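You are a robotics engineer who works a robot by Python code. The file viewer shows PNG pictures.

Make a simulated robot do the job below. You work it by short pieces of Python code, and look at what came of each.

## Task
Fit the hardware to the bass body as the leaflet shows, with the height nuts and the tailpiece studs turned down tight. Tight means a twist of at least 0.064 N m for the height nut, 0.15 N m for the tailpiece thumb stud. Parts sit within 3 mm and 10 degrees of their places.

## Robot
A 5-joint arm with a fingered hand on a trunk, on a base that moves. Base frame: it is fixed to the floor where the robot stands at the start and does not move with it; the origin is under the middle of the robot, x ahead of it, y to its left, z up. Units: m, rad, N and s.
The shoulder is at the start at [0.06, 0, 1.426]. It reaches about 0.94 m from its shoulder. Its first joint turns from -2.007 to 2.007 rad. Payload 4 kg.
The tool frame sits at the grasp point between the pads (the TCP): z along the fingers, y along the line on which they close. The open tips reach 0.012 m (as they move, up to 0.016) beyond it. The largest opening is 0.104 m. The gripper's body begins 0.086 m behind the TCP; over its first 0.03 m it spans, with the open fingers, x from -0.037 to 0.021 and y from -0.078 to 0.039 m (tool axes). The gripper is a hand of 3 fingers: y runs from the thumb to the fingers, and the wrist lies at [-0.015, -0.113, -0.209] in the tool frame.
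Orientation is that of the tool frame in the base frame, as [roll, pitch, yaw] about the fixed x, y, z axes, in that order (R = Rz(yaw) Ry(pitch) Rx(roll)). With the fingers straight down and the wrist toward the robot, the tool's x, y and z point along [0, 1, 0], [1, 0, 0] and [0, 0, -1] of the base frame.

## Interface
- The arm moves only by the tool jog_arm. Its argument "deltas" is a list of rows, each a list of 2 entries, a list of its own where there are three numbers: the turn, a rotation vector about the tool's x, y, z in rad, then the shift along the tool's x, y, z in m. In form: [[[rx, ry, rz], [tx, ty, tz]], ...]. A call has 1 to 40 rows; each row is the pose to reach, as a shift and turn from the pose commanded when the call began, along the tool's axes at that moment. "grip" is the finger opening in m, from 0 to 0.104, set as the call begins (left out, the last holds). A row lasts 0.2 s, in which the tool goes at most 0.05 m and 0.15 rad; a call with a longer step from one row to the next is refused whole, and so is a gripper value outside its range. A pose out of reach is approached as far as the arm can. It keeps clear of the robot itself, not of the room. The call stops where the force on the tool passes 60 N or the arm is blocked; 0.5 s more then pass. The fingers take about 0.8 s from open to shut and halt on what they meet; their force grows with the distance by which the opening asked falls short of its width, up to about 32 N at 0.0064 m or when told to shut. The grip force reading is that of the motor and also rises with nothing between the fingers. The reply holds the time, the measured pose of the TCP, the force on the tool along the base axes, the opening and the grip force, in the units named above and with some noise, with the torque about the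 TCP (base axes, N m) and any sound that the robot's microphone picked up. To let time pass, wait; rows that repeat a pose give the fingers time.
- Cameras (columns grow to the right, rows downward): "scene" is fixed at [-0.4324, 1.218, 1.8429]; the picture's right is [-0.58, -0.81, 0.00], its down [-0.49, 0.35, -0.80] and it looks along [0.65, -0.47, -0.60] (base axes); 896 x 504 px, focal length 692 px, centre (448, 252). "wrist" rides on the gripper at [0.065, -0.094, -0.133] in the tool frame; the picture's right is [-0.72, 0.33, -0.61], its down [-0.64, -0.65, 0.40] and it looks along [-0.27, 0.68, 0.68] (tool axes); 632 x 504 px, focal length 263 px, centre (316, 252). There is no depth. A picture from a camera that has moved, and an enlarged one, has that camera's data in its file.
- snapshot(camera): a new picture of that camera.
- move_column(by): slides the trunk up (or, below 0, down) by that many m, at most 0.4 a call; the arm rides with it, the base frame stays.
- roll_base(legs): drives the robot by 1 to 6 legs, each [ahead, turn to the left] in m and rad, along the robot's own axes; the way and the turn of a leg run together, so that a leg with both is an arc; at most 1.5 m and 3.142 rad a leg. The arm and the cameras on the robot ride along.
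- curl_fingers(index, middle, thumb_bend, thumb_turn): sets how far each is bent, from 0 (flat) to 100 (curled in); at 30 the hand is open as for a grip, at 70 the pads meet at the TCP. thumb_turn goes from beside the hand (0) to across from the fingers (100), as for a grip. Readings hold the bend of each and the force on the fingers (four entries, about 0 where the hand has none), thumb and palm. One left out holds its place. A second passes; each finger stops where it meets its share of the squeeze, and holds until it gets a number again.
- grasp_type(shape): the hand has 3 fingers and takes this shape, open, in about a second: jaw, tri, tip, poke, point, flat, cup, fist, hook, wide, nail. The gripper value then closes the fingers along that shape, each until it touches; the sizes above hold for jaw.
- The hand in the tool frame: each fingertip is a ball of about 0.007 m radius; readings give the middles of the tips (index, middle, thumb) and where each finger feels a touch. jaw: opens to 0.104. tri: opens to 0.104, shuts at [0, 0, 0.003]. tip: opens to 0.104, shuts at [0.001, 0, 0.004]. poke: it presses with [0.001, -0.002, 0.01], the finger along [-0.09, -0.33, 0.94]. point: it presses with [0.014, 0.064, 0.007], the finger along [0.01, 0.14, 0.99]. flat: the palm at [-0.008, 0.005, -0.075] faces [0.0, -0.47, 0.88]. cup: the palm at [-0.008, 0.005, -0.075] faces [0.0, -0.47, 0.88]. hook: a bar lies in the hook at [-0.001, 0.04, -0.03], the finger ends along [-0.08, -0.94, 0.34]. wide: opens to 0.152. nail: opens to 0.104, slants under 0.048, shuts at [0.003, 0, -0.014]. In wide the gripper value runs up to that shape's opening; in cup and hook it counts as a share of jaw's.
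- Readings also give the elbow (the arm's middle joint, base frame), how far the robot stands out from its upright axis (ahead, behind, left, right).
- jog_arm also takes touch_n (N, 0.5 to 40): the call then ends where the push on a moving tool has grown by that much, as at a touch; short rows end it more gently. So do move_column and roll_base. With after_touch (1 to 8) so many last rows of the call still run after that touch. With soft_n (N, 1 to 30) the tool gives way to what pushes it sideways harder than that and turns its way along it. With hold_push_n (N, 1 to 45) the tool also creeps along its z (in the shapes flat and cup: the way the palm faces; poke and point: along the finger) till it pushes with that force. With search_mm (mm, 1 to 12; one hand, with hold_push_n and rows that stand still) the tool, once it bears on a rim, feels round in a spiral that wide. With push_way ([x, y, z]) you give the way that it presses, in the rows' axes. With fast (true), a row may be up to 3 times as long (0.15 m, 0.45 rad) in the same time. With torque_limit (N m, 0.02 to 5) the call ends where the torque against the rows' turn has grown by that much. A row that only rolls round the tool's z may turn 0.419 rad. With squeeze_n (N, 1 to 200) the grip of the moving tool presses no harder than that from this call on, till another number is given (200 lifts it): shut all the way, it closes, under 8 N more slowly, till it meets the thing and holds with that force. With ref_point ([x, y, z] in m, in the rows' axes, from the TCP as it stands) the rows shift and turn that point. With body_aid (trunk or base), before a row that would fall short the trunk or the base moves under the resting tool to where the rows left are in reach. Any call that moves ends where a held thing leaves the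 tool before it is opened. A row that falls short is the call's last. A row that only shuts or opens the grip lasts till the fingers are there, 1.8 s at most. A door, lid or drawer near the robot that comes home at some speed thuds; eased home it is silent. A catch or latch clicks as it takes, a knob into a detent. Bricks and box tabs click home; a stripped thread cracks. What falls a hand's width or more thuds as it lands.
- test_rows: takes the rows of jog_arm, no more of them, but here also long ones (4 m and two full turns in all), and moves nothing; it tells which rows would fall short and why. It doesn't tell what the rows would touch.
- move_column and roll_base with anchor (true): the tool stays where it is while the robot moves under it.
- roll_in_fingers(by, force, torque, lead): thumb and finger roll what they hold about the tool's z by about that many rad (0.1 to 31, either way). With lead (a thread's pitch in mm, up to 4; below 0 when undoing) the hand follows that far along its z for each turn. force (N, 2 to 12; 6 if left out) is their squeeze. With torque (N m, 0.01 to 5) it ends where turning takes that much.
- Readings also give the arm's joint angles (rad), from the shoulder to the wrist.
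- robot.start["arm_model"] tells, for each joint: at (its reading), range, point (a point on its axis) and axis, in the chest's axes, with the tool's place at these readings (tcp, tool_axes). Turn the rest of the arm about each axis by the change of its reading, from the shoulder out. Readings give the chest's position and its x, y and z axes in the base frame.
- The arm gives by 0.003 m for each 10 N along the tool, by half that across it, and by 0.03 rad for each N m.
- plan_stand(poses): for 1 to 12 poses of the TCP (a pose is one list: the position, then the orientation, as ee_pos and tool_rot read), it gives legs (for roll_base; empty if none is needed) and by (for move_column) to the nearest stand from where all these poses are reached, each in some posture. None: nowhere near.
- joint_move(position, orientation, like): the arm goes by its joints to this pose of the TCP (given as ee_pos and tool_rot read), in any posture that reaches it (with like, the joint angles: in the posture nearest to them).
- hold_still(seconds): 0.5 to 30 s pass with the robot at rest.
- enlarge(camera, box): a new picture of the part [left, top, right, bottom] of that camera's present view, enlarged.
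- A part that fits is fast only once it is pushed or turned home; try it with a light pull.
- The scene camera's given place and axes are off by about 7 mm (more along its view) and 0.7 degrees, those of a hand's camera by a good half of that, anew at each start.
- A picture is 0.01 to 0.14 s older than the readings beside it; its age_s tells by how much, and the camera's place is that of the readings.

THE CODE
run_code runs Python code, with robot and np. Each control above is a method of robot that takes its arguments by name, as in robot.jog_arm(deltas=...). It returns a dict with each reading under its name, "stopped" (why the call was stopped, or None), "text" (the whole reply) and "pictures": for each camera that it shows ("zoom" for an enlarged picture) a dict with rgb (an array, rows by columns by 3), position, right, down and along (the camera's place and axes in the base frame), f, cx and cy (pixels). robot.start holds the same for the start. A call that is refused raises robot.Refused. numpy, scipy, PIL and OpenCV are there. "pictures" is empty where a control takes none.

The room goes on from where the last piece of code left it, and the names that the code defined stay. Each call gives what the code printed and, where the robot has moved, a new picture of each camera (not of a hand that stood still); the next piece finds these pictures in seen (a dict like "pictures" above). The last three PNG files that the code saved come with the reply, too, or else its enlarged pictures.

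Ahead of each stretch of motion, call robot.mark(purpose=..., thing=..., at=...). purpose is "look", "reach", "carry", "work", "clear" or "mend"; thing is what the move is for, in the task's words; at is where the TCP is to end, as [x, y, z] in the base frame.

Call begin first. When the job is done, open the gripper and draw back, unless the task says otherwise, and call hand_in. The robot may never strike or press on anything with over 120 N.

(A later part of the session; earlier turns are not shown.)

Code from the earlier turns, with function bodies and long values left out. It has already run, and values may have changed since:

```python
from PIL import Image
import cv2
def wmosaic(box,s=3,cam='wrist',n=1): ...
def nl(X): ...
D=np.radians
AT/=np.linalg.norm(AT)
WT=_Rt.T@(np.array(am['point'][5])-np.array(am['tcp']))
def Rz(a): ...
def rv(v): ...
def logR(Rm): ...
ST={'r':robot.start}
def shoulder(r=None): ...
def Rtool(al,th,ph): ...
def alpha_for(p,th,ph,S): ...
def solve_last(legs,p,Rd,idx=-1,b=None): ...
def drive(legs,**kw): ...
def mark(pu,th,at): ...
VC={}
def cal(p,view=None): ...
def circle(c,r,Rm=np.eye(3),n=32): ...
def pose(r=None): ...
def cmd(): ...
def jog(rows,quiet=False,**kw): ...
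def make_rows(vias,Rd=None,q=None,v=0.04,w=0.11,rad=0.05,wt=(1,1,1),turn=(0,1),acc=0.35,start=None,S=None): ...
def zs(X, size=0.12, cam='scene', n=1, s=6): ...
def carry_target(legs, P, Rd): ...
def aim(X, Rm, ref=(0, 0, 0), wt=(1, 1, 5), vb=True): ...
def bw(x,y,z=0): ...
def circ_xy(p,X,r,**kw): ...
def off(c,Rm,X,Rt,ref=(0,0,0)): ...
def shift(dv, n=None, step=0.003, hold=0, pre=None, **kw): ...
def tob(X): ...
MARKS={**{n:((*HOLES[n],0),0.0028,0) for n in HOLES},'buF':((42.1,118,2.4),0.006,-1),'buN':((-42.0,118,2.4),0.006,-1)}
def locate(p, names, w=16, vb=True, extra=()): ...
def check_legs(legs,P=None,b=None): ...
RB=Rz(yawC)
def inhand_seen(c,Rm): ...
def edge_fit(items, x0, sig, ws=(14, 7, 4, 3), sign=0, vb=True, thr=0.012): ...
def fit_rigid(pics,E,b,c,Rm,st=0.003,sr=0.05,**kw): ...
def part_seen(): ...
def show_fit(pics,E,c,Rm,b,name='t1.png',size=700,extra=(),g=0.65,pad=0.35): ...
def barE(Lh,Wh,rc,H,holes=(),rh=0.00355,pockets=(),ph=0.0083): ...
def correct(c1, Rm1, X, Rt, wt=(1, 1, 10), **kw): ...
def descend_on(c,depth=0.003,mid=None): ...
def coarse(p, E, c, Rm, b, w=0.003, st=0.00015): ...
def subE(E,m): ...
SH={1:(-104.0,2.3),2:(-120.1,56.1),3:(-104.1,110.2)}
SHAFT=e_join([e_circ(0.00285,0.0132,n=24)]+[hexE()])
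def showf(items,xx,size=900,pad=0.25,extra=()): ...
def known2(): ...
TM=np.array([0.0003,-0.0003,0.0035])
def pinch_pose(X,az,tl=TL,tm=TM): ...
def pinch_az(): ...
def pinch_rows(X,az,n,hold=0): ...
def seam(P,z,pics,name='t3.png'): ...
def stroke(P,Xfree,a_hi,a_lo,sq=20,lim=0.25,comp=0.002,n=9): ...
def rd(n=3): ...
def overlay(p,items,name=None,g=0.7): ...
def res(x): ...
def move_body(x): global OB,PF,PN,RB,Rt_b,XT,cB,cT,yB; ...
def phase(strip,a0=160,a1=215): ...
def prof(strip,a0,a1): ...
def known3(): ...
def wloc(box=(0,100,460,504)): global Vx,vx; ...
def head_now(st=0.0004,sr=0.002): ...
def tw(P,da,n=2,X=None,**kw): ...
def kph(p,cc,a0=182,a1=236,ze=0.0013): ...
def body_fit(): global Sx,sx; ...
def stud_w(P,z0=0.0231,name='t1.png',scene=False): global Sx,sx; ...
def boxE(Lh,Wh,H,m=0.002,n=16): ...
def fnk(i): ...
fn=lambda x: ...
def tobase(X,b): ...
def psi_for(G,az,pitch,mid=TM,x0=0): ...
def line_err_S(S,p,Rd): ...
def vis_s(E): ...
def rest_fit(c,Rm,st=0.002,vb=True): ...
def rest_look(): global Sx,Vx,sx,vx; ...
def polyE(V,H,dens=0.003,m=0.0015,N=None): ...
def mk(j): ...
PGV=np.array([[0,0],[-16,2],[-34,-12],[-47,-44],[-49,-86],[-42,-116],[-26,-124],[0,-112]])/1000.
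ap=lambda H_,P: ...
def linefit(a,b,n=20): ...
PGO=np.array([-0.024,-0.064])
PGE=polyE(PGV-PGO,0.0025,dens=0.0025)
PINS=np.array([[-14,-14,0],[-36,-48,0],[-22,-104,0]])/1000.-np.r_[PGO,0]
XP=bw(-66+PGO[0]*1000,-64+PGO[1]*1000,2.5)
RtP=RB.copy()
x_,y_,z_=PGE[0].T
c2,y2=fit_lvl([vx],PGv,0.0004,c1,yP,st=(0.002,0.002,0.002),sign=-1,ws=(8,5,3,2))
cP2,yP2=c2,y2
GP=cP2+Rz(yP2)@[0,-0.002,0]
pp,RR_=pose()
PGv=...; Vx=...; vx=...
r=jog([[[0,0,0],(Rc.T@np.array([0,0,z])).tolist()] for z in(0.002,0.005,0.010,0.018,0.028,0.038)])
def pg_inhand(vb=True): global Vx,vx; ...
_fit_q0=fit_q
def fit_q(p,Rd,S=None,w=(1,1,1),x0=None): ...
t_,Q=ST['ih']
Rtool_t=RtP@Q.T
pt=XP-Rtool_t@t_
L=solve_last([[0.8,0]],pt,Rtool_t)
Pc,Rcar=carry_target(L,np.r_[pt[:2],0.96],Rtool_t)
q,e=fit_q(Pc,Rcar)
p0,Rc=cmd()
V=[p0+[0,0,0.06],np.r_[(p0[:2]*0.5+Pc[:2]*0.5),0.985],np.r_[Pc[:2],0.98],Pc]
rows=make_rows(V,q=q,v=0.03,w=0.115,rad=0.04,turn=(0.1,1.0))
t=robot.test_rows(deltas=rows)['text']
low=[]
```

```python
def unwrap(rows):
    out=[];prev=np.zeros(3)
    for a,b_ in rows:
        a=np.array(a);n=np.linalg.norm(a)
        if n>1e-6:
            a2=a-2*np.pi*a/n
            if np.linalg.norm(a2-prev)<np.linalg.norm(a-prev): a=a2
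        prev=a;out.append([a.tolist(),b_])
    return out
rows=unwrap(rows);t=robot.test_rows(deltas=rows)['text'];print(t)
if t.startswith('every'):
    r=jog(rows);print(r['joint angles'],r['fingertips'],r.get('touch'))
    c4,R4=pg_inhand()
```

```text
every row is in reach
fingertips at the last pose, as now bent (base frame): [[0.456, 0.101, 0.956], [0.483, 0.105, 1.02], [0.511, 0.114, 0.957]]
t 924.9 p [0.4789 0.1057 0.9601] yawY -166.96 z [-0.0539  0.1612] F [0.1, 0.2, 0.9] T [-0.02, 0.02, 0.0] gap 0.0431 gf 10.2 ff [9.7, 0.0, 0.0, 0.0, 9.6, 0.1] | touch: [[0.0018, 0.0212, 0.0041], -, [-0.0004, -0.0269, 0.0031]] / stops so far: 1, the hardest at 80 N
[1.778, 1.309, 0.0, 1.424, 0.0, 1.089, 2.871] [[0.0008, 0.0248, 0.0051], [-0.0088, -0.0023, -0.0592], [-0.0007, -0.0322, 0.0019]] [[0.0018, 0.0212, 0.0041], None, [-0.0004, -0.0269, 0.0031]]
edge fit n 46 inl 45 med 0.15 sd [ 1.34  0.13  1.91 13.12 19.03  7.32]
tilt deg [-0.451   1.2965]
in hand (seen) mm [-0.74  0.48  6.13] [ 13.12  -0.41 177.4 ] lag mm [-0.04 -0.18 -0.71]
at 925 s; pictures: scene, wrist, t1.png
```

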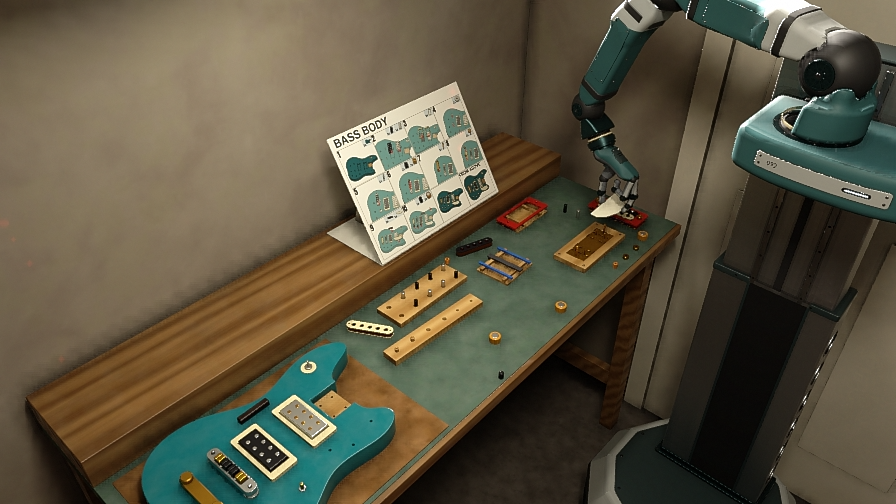

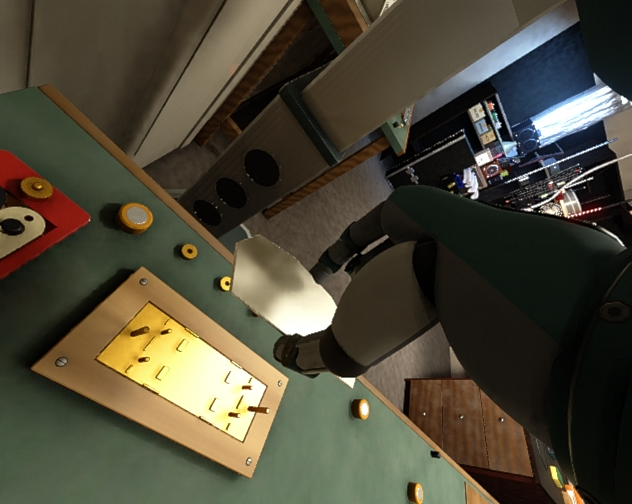

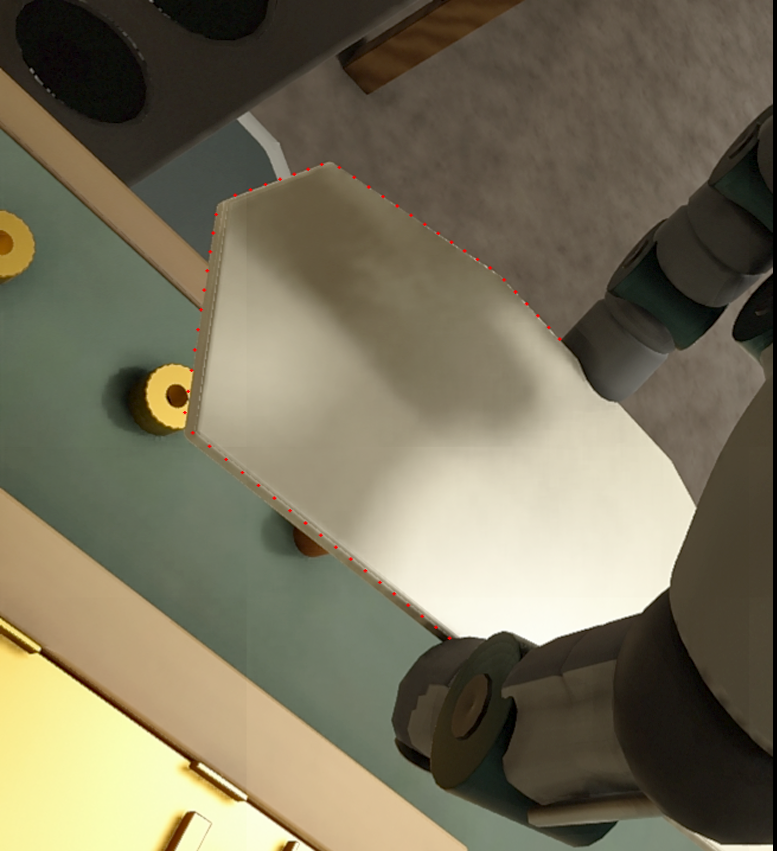

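```python
ST['ih']=(t_,Q)
r=drive(L);print(r['fingertips'],r.get('touch'))
if not r['stopped']:
    VC['now']=np.zeros(6)
    p,q=aim(XP+[0,0,0.022],RtP,wt=(1,1,1));print(np.degrees(q));p0,Rc=cmd()
    rows=make_rows([np.r_[p[:2],0.925],p],q=q,v=0.025,rad=0.02,turn=(0,0.7));t=robot.test_rows(deltas=rows)['text'];print(len(rows),t)
    if t.startswith('every'): r=jog(rows);print(r['fingertips'],r.get('touch'))
```

```text
t 929.3 p [0.2989 0.9045 0.9592] yawY -166.46 z [-0.0539  0.159 ] F [0.8, -0.3, 0.7] T [-0.02, 0.03, -0.03] gap 0.0423 gf 9.9 ff [9.6, 0.0, 0.0, 0.0, 9.6, 0.1] | touch: [[0.0008, 0.0206, 0.0034], -, [-0.0001, -0.0277, 0.0029]] / stops so far: 1, the hardest at 80 N
  base [-0.0801  0.843   1.7971] [0.1252 0.8375] 89.0358598694266
[[0.0008, 0.0248, 0.0051], [-0.0088, -0.0023, -0.0592], [-0.0006, -0.0325, 0.0034]] [[0.0008, 0.0206, 0.0034], None, [-0.0001, -0.0277, 0.0029]]
aim [0.3038 0.9002 0.8922] resid deg [ 0.  0. -0.]
[ 75.7529 164.3637]
5 every row is in reach
fingertips at the last pose, as now bent (base frame): [[0.279, 0.894, 0.888], [0.307, 0.9, 0.952], [0.334, 0.909, 0.889]]
t 930.8 p [0.3028 0.8985 0.8915] yawY -167.04 z [-0.0459  0.162 ] F [0.0, -0.4, -0.3] T [-0.05, 0.01, -0.02] gap 0.0416 gf 9.6 ff [8.8, 0.1, 0.1, 0.0, 8.9, 0.0] | touch: [[0.0004, 0.0211, 0.0035], -, [0.0006, -0.026, 0.0029]] / stops so far: 1, the hardest at 80 N
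[[0.0012, 0.0258, 0.0039], [-0.0088, -0.0023, -0.0592], [0.0007, -0.0315, 0.0038]] [[0.0004, 0.0211, 0.0035], None, [0.0006, -0.026, 0.0029]]
at 931 s; pictures: scene, wrist
```

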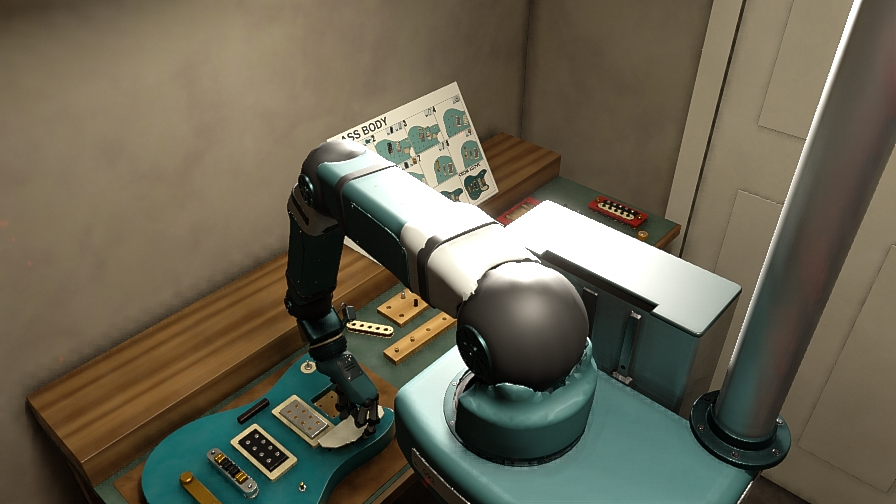

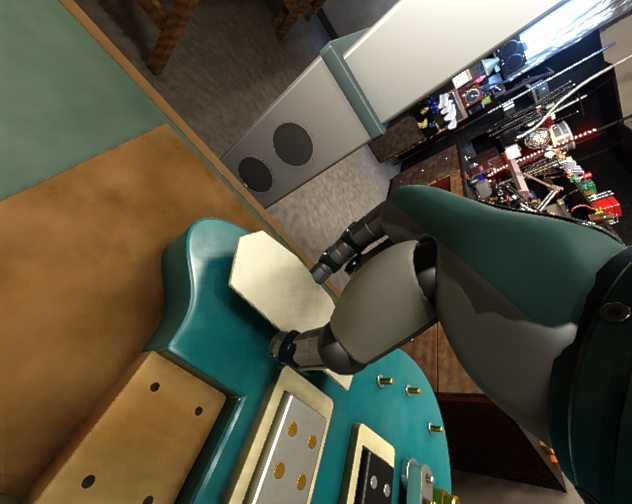

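```python
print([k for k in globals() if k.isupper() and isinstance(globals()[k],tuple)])
Vx=wmosaic([60,200,470,504],s=4);vx=locate(Vx,[n for n in MARKS if n.startswith(('dB','dN'))],w=30)
Sx=zs(XP+[0,0,0.01],0.20,n=3);sx=cal(Sx)
c,Rm=part_seen();print('by hand',end=' ');off(c,Rm,XP,RtP)
RINGO=barE(0.059,0.027,0.004,0.008)
it=[(PGE,c,Rm,0.0004)]+[(SHAFT,bw(*SH[k],0),RB,0.0003) for k in SH]+[(RINGO,bw(0,y,8),RB,0.0005) for y in(0,-88)]
overlay(vx,it,'t1.png',g=0.6);im=overlay(sx,it,g=0.6);Image.fromarray(cv2.resize(im,None,fx=2,fy=2,interpolation=cv2.INTER_CUBIC)).save('t2.png')
```

```text
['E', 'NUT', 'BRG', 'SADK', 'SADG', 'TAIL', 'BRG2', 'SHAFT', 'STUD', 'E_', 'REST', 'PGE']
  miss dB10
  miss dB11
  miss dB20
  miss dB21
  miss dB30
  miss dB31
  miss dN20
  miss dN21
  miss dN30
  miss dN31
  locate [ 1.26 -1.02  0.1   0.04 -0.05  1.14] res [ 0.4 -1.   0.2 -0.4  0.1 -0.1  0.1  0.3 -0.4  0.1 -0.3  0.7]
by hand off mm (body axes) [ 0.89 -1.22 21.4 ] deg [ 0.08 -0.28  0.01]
at 931 s; pictures: t1.png, t2.png
```

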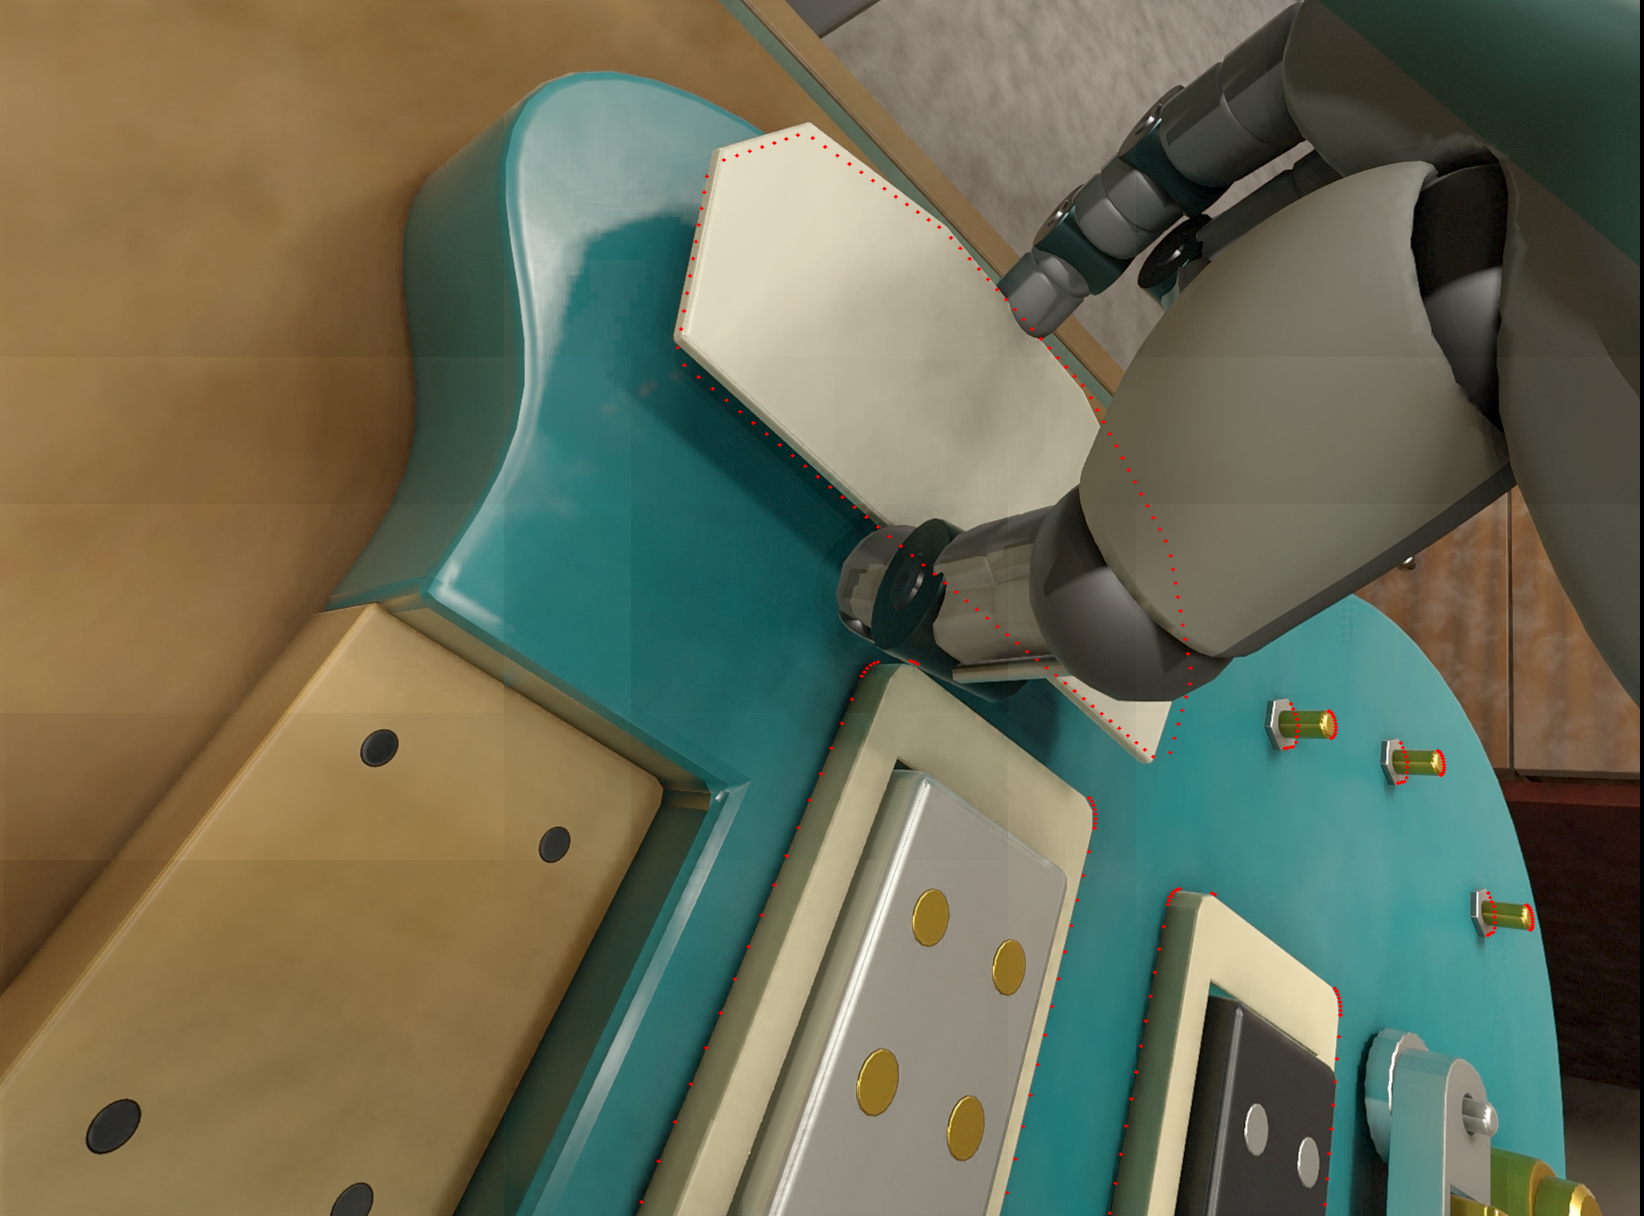

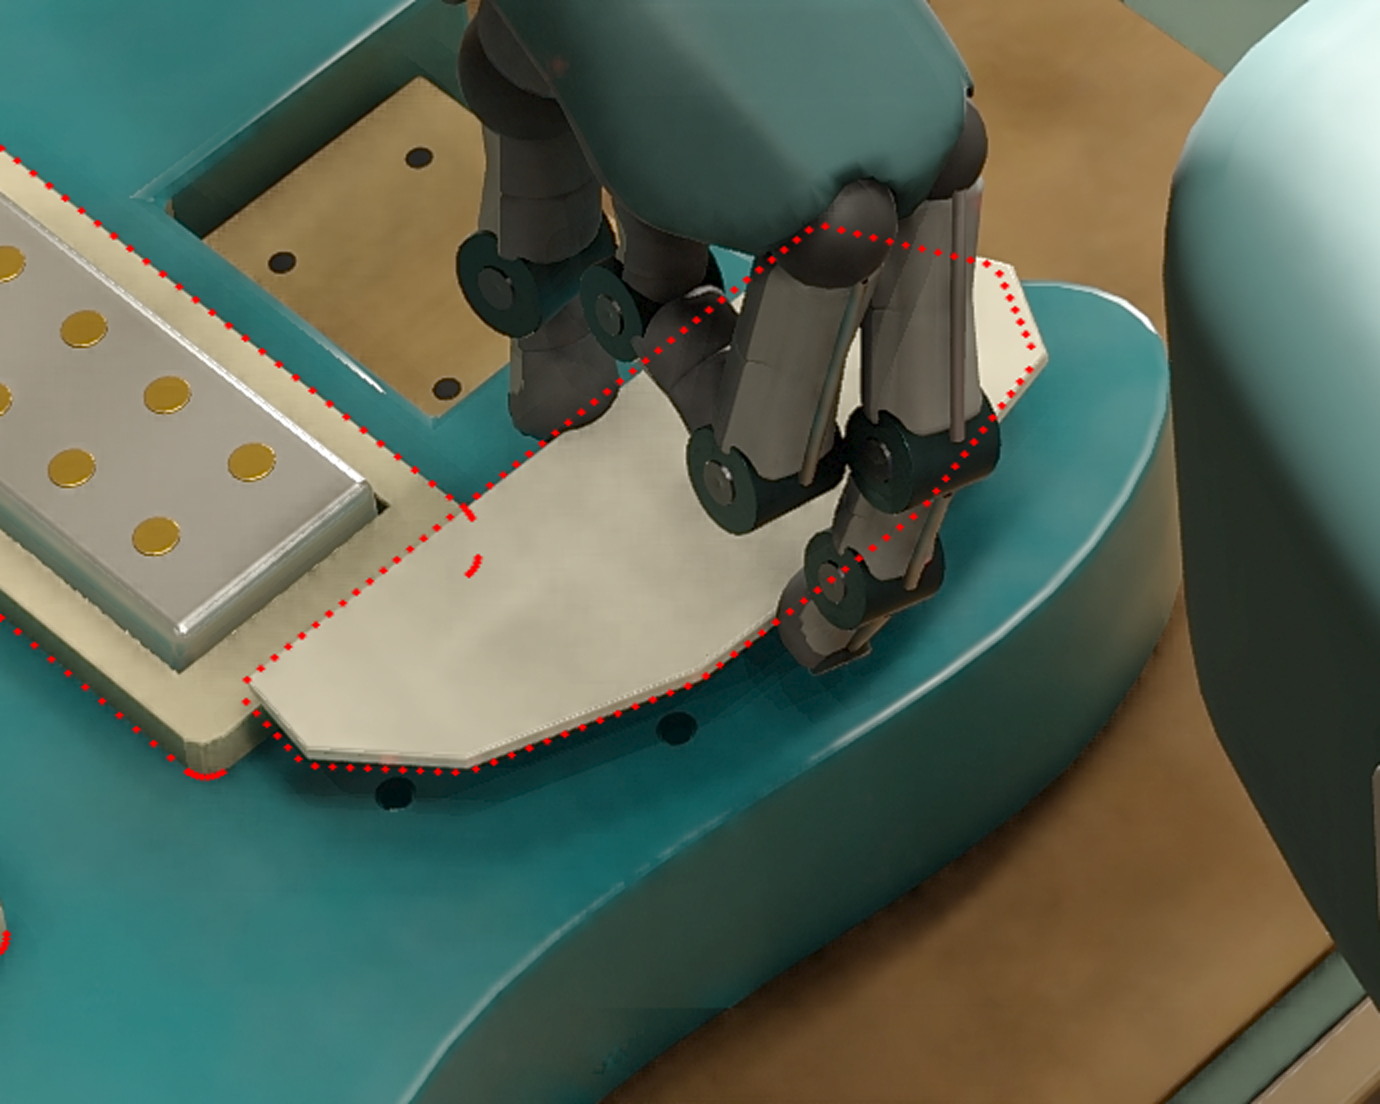

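```python
x_,y_,z_=PGE[0].T
PGw=subE(PGE,(y_<-0.008)|((x_>0.0235)&(y_>0.042))|((x_>0.016)&(y_>0.06))|((x_<-0.02)&(y_>0.008)&(y_<0.028)))
PGs=subE(PGE,(y_>0.012)|((y_<-0.046)&(x_<-0.005)))
def pg_look(ws=(16,9,5,3,2),vb=True,c=None,Rm=None):
    global Vx,vx,Sx,sx
    Vx=wmosaic([160,200,470,504],s=4);vx=locate(Vx,[n for n in MARKS if n.startswith(('dB','dN'))],w=30,vb=False);k0=VC['now'].copy()
    Sx=zs(XP+[0,0,0.01],0.20,n=3);sx=cal(Sx)
    if c is None: c,Rm=part_seen()
    print('by hand',end=' ');off(c,Rm,XP,RtP)
    items=[(vx,lambda x:(PGw,c+x[:3],rv(x[3:])@Rm,0.0004)),(sx,lambda x:(PGs,c+x[:3],rv(x[3:])@Rm,0.0004))]
    x=edge_fit(items,np.zeros(6),np.r_[[0.002]*3,[0.04]*3],ws=ws,sign=-1);c1,R1=c+x[:3],rv(x[3:])@Rm
    off(c1,R1,XP,RtP);inhand_seen(c1,R1)
    for P in PINS: print('  pin tip',np.round(RB.T@(c1+R1@(P-[0,0,0.010])-(XP+RtP@P-[0,0,0.0025]))*1000,2))
    if vb: showf(items,x,size=950,pad=0.15,extra=[circle(bw(*MARKS[n][0]),0.0028) for n in('pg1','pg2','pg3')])
    return c1,R1
c1,R1=pg_look(ws=(22,14,8,5,3,2))
for n in('pg1','pg2'):
    o=circ_xy(sx,bw(*MARKS[n][0]),0.0028,w=8);print(n,tob(o[0]),o[1])
```

```text
by hand off mm (body axes) [ 0.89 -1.22 21.4 ] deg [ 0.08 -0.28  0.01]
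edge fit n 128 inl 120 med 0.21 sd [0.06 0.05 0.07 1.61 2.21 1.38]
off mm (body axes) [ 0.61 -2.31 20.88] deg [-0.8   0.52 -1.68]
in hand (seen) mm [ 0.65 -1.58  3.75] [ -16.61   -0.11 -179.03] lag mm [ 0.87 -1.22 -0.61]
  pin tip [ 1.98 -2.77 12.6 ]
  pin tip [ 1.   -2.11 13.27]
  pin tip [-0.65 -2.49 13.93]
pg1 [-79.9345 -78.0576   0.    ] 0.0028
pg2 [-102.044  -112.1542    0.    ] 0.002828
at 931 s; pictures: t1.png
```

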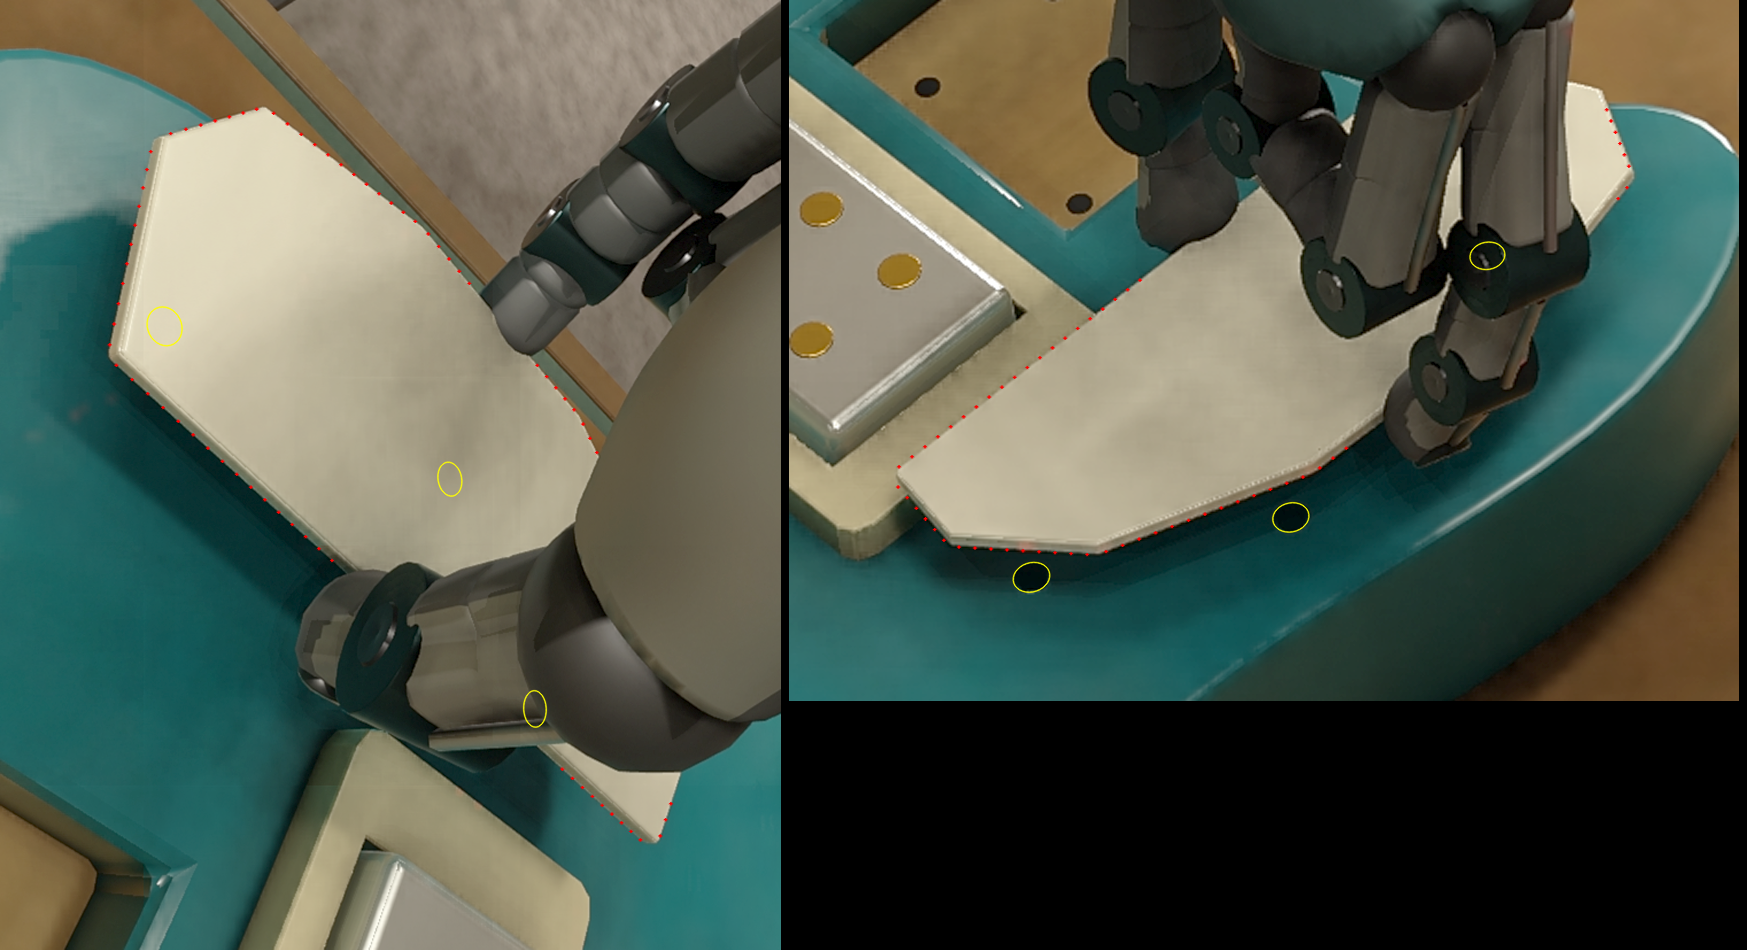

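```python
p,q=aim(XP+[0,0,0.011],RtP,wt=(1,1,10));print(np.degrees(q))
Rf=Rtool(alpha_for(p,q[0],q[1],shoulder()),*q);t_,Q=ST['ih'];print('left over (body axes)',np.degrees(RB.T@logR(Rf@Q@RtP.T)))
Rtool_t=RtP@Q.T;solve_last([[0.0,0]],XP-Rtool_t@t_,Rtool_t)
```

```text
aim [0.3038 0.9012 0.8817] resid deg [ 0.36  0.   -0.  ]
[ 75.1806 162.1037]
left over (body axes) [ 0.3502 -0.0885 -0.0032]
legs [[-0.003, 0.0]] err [0.]
base nl [0.1252 0.8347] head 89.0 r 0.397 q1 -102.6
at 931 s; pictures: none, as the robot has not moved
```

```python
r=correct(c1,R1,XP+[0,0,0.0105],RtP,wt=(1,1,10));print(r['fingertips'],r.get('touch'))
c1,R1=pg_look()
```

```text
move mm [ -0.66   2.19 -10.4 ] resid deg [ 0.36 -0.09 -0.  ]
t 931.7 p [0.3012 0.9011 0.8808] yawY -165.28 z [-0.0544  0.186 ] F [-0.6, 0.8, -0.3] T [-0.03, 0.0, -0.02] gap 0.0419 gf 10.0 ff [9.3, 0.1, 0.0, 0.1, 9.2, 0.0] | touch: [[0.0004, 0.0211, 0.0038], -, [0.001, -0.0254, 0.0032]] / stops so far: 1, the hardest at 80 N
[[0.0012, 0.0258, 0.0039], [-0.0088, -0.0023, -0.0592], [0.0007, -0.0315, 0.0038]] [[0.0004, 0.0211, 0.0038], None, [0.001, -0.0254, 0.0032]]
by hand off mm (body axes) [-0.03 -0.56 11.62] deg [0.52 0.38 0.02]
edge fit n 122 inl 118 med 0.13 sd [0.06 0.05 0.07 1.6  2.21 1.35]
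off mm (body axes) [-0.11 -0.35 11.65] deg [0.68 0.19 0.41]
in hand (seen) mm [ 0.43 -1.51  3.76] [ 16.36  -0.12 179.05] lag mm [ 0.87 -1.79  0.52]
  pin tip [-0.5  -0.16  4.71]
  pin tip [-0.26 -0.32  4.38]
  pin tip [ 0.14 -0.21  3.67]
at 932 s; pictures: scene, wrist, t1.png
```

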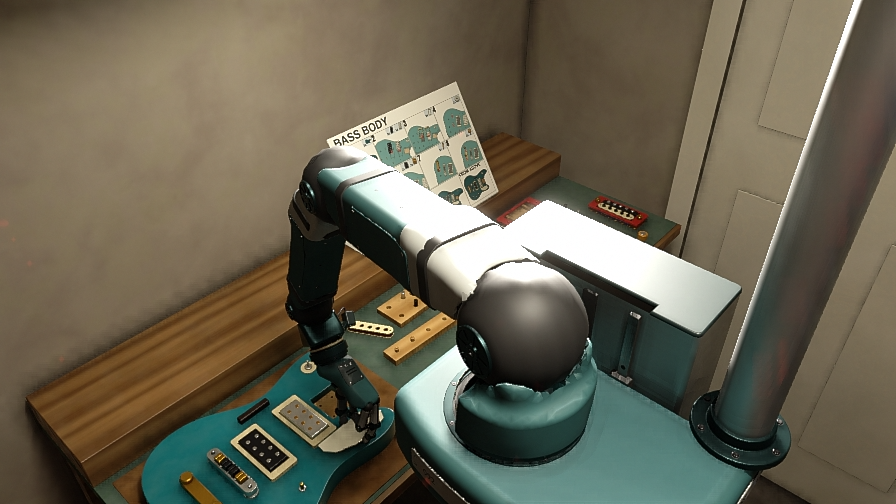

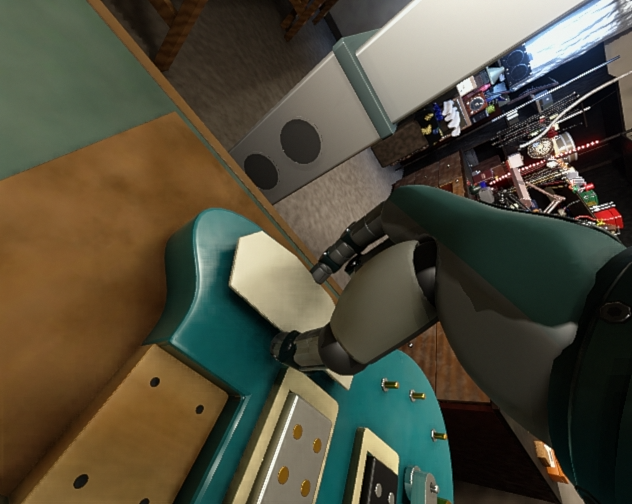

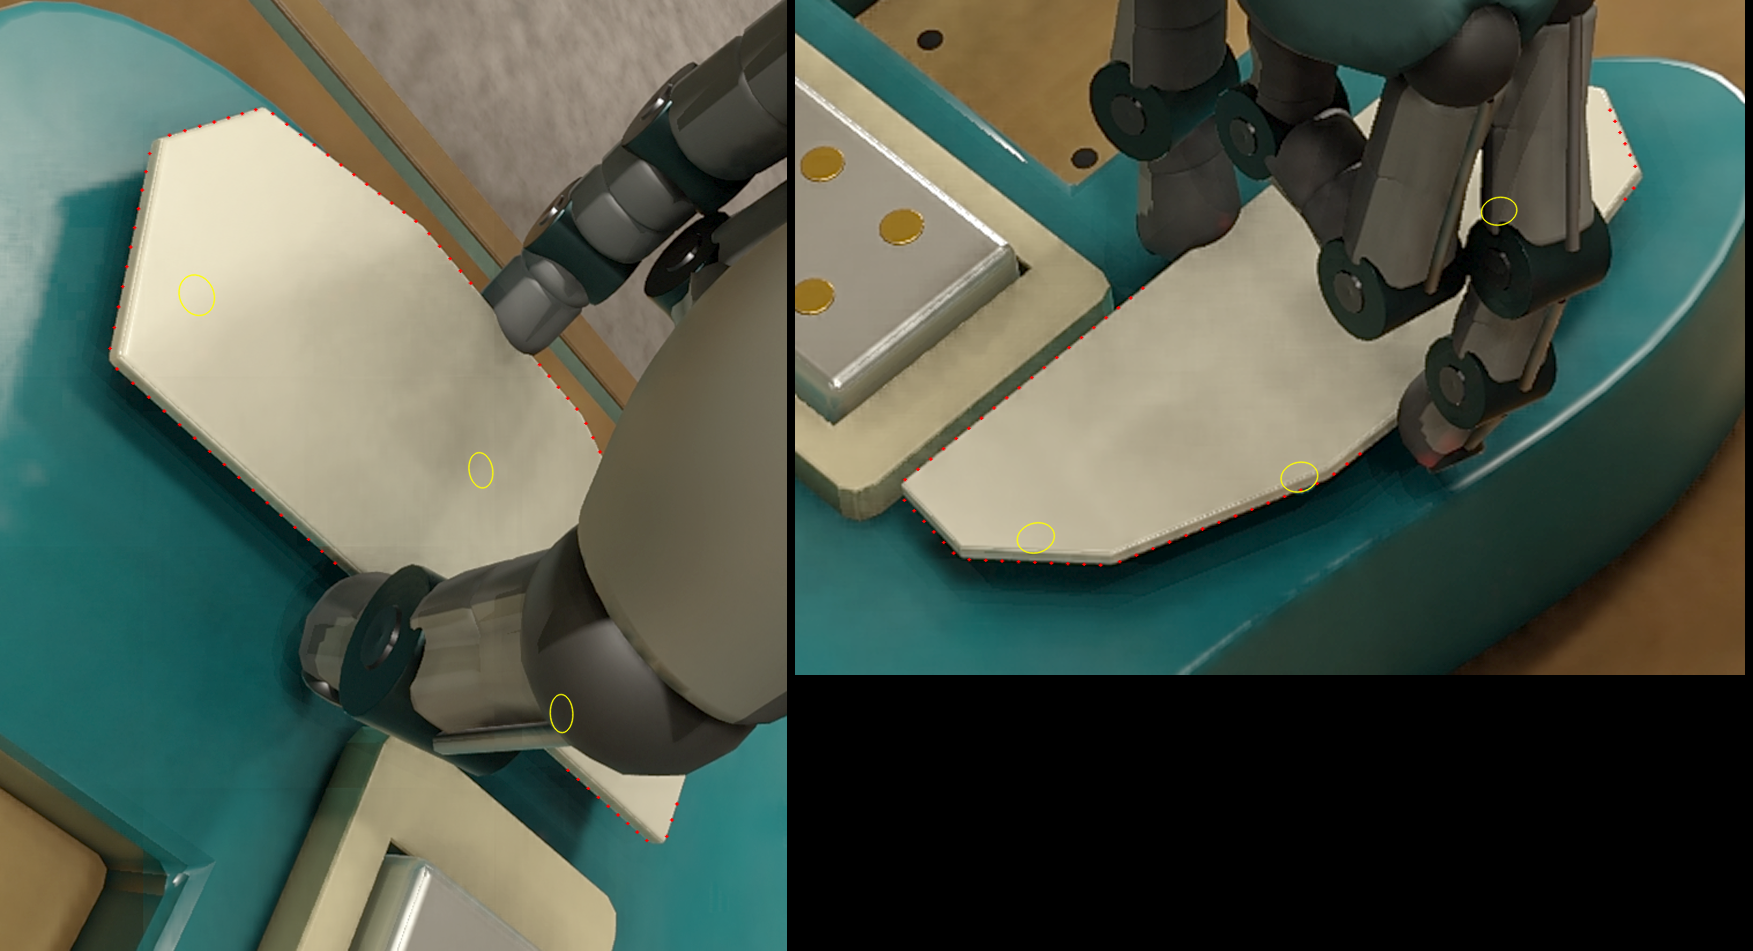

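```python
r=shift([0,0,-0.008],n=7,touch_n=3);print(r['fingertips'],r.get('touch'))
c1,R1=pg_look()
```

```text
t 933.4 p [0.3024 0.9006 0.8777] yawY -165.30 z [-0.052   0.1847] F [0.6, 0.3, 0.9] T [0.02, -0.03, -0.03] gap 0.0419 gf 9.8 ff [9.7, 0.0, 0.0, 0.1, 9.9, 0.1] STOPPED: stopped in row 6: the force on the tool changed by as much as was asked; the commanded pose now lies on the row's line, as far along as the tool got | touch: [[0.0003, 0.0211, 0.0041], -, [0.0001, -0.0267, 0.0032]] / stops so far: 1, the hardest at 80 N / stopped in row 6: the force on the tool changed by as much as was asked; the commanded pose now lies on the row's line, as far along as the tool got
[[-0.0006, 0.0261, 0.0039], [-0.0088, -0.0023, -0.0592], [0.0001, -0.0324, 0.0028]] [[0.0003, 0.0211, 0.0041], None, [0.0001, -0.0267, 0.0032]]
by hand off mm (body axes) [ 0.22 -0.77  6.54] deg [0.76 0.04 0.41]
edge fit n 125 inl 119 med 0.15 sd [0.06 0.05 0.07 1.51 2.21 1.33]
off mm (body axes) [0.3  0.07 7.05] deg [0.28 0.05 0.04]
in hand (seen) mm [-0.49 -1.59  3.42] [ -17.1     0.16 -179.02] lag mm [ 1.15 -2.28 -1.06]
  pin tip [ 0.26  0.13 -0.21]
  pin tip [ 0.28  0.11 -0.36]
  pin tip [ 0.32  0.12 -0.64]
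at 933 s; pictures: scene, wrist, t1.png
```

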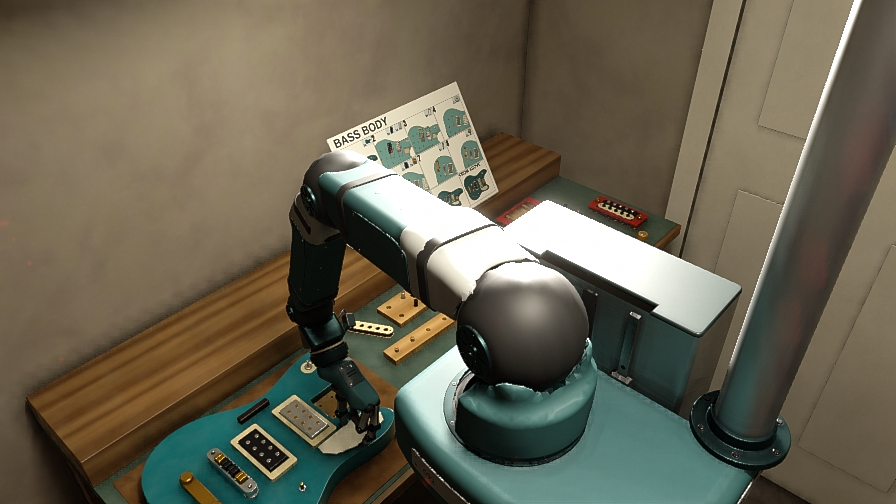

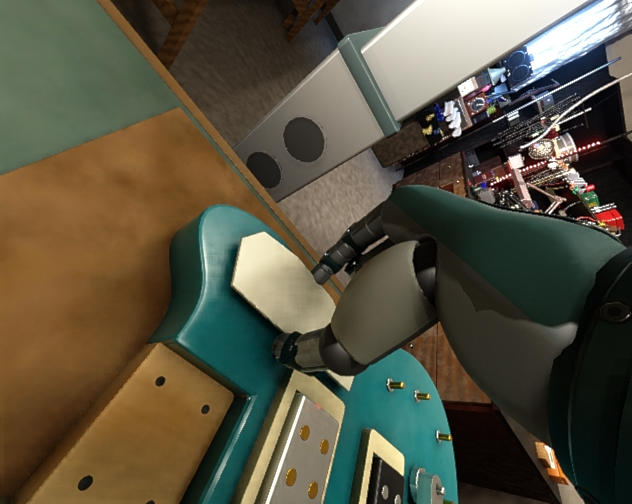

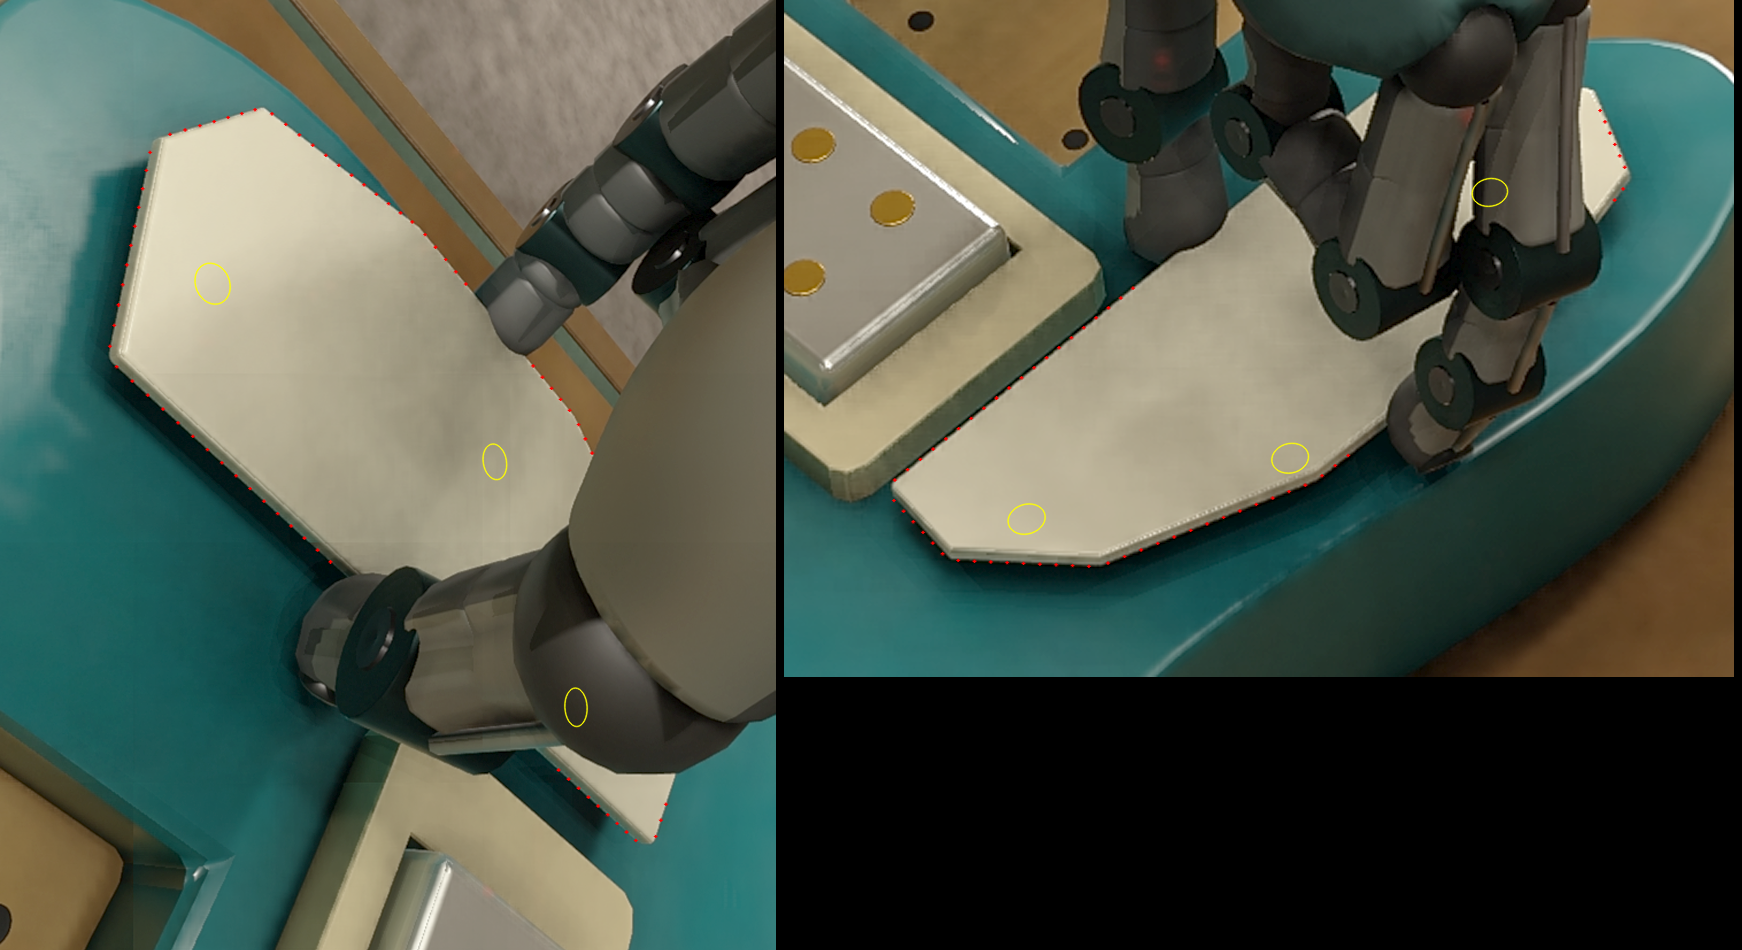

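```python
p0,Rc=cmd()
r=jog([[[0,0,0],[0,0,0]]]*2+[[[0,0,0],(Rc.T@np.array([0,0,z])).tolist()] for z in(0.003,0.008,0.013)],grip=0.054,squeeze_n=200);print(r['fingertips'],r.get('touch'))
c1,R1=pg_look(ws=(22,14,8,5,3,2),c=XP+[0,0,0.005],Rm=RtP)
```

```text
t 935.4 p [0.3027 0.9027 0.8912] yawY -165.25 z [-0.0527  0.1865] F [-0.3, 0.6, -0.3] T [0.03, 0.01, -0.01] gap 0.0539 gf 0.1 ff [0.0, 0.0, 0.1, 0.1, 0.0, 0.0] | stops so far: 1, the hardest at 80 N
[[-0.0011, 0.034, 0.0036], [-0.0095, -0.0019, -0.0478], [0.0003, -0.035, 0.0028]] None
by hand off mm (body axes) [0. 0. 5.] deg [0. 0. 0.]
edge fit n 127 inl 127 med 0.15 sd [0.05 0.05 0.07 1.53 2.32 1.3 ]
off mm (body axes) [ 0.27 -0.15  7.1 ] deg [ 0.27 -0.02  0.08]
in hand (seen) mm [ 3.05 -0.75 16.  ] [ -16.94    0.19 -178.95] lag mm [ 1.96 -1.44 -0.99]
  pin tip [ 0.2  -0.09 -0.16]
  pin tip [ 0.25 -0.12 -0.33]
  pin tip [ 0.32 -0.1  -0.59]
at 935 s; pictures: scene, wrist, t1.png
```

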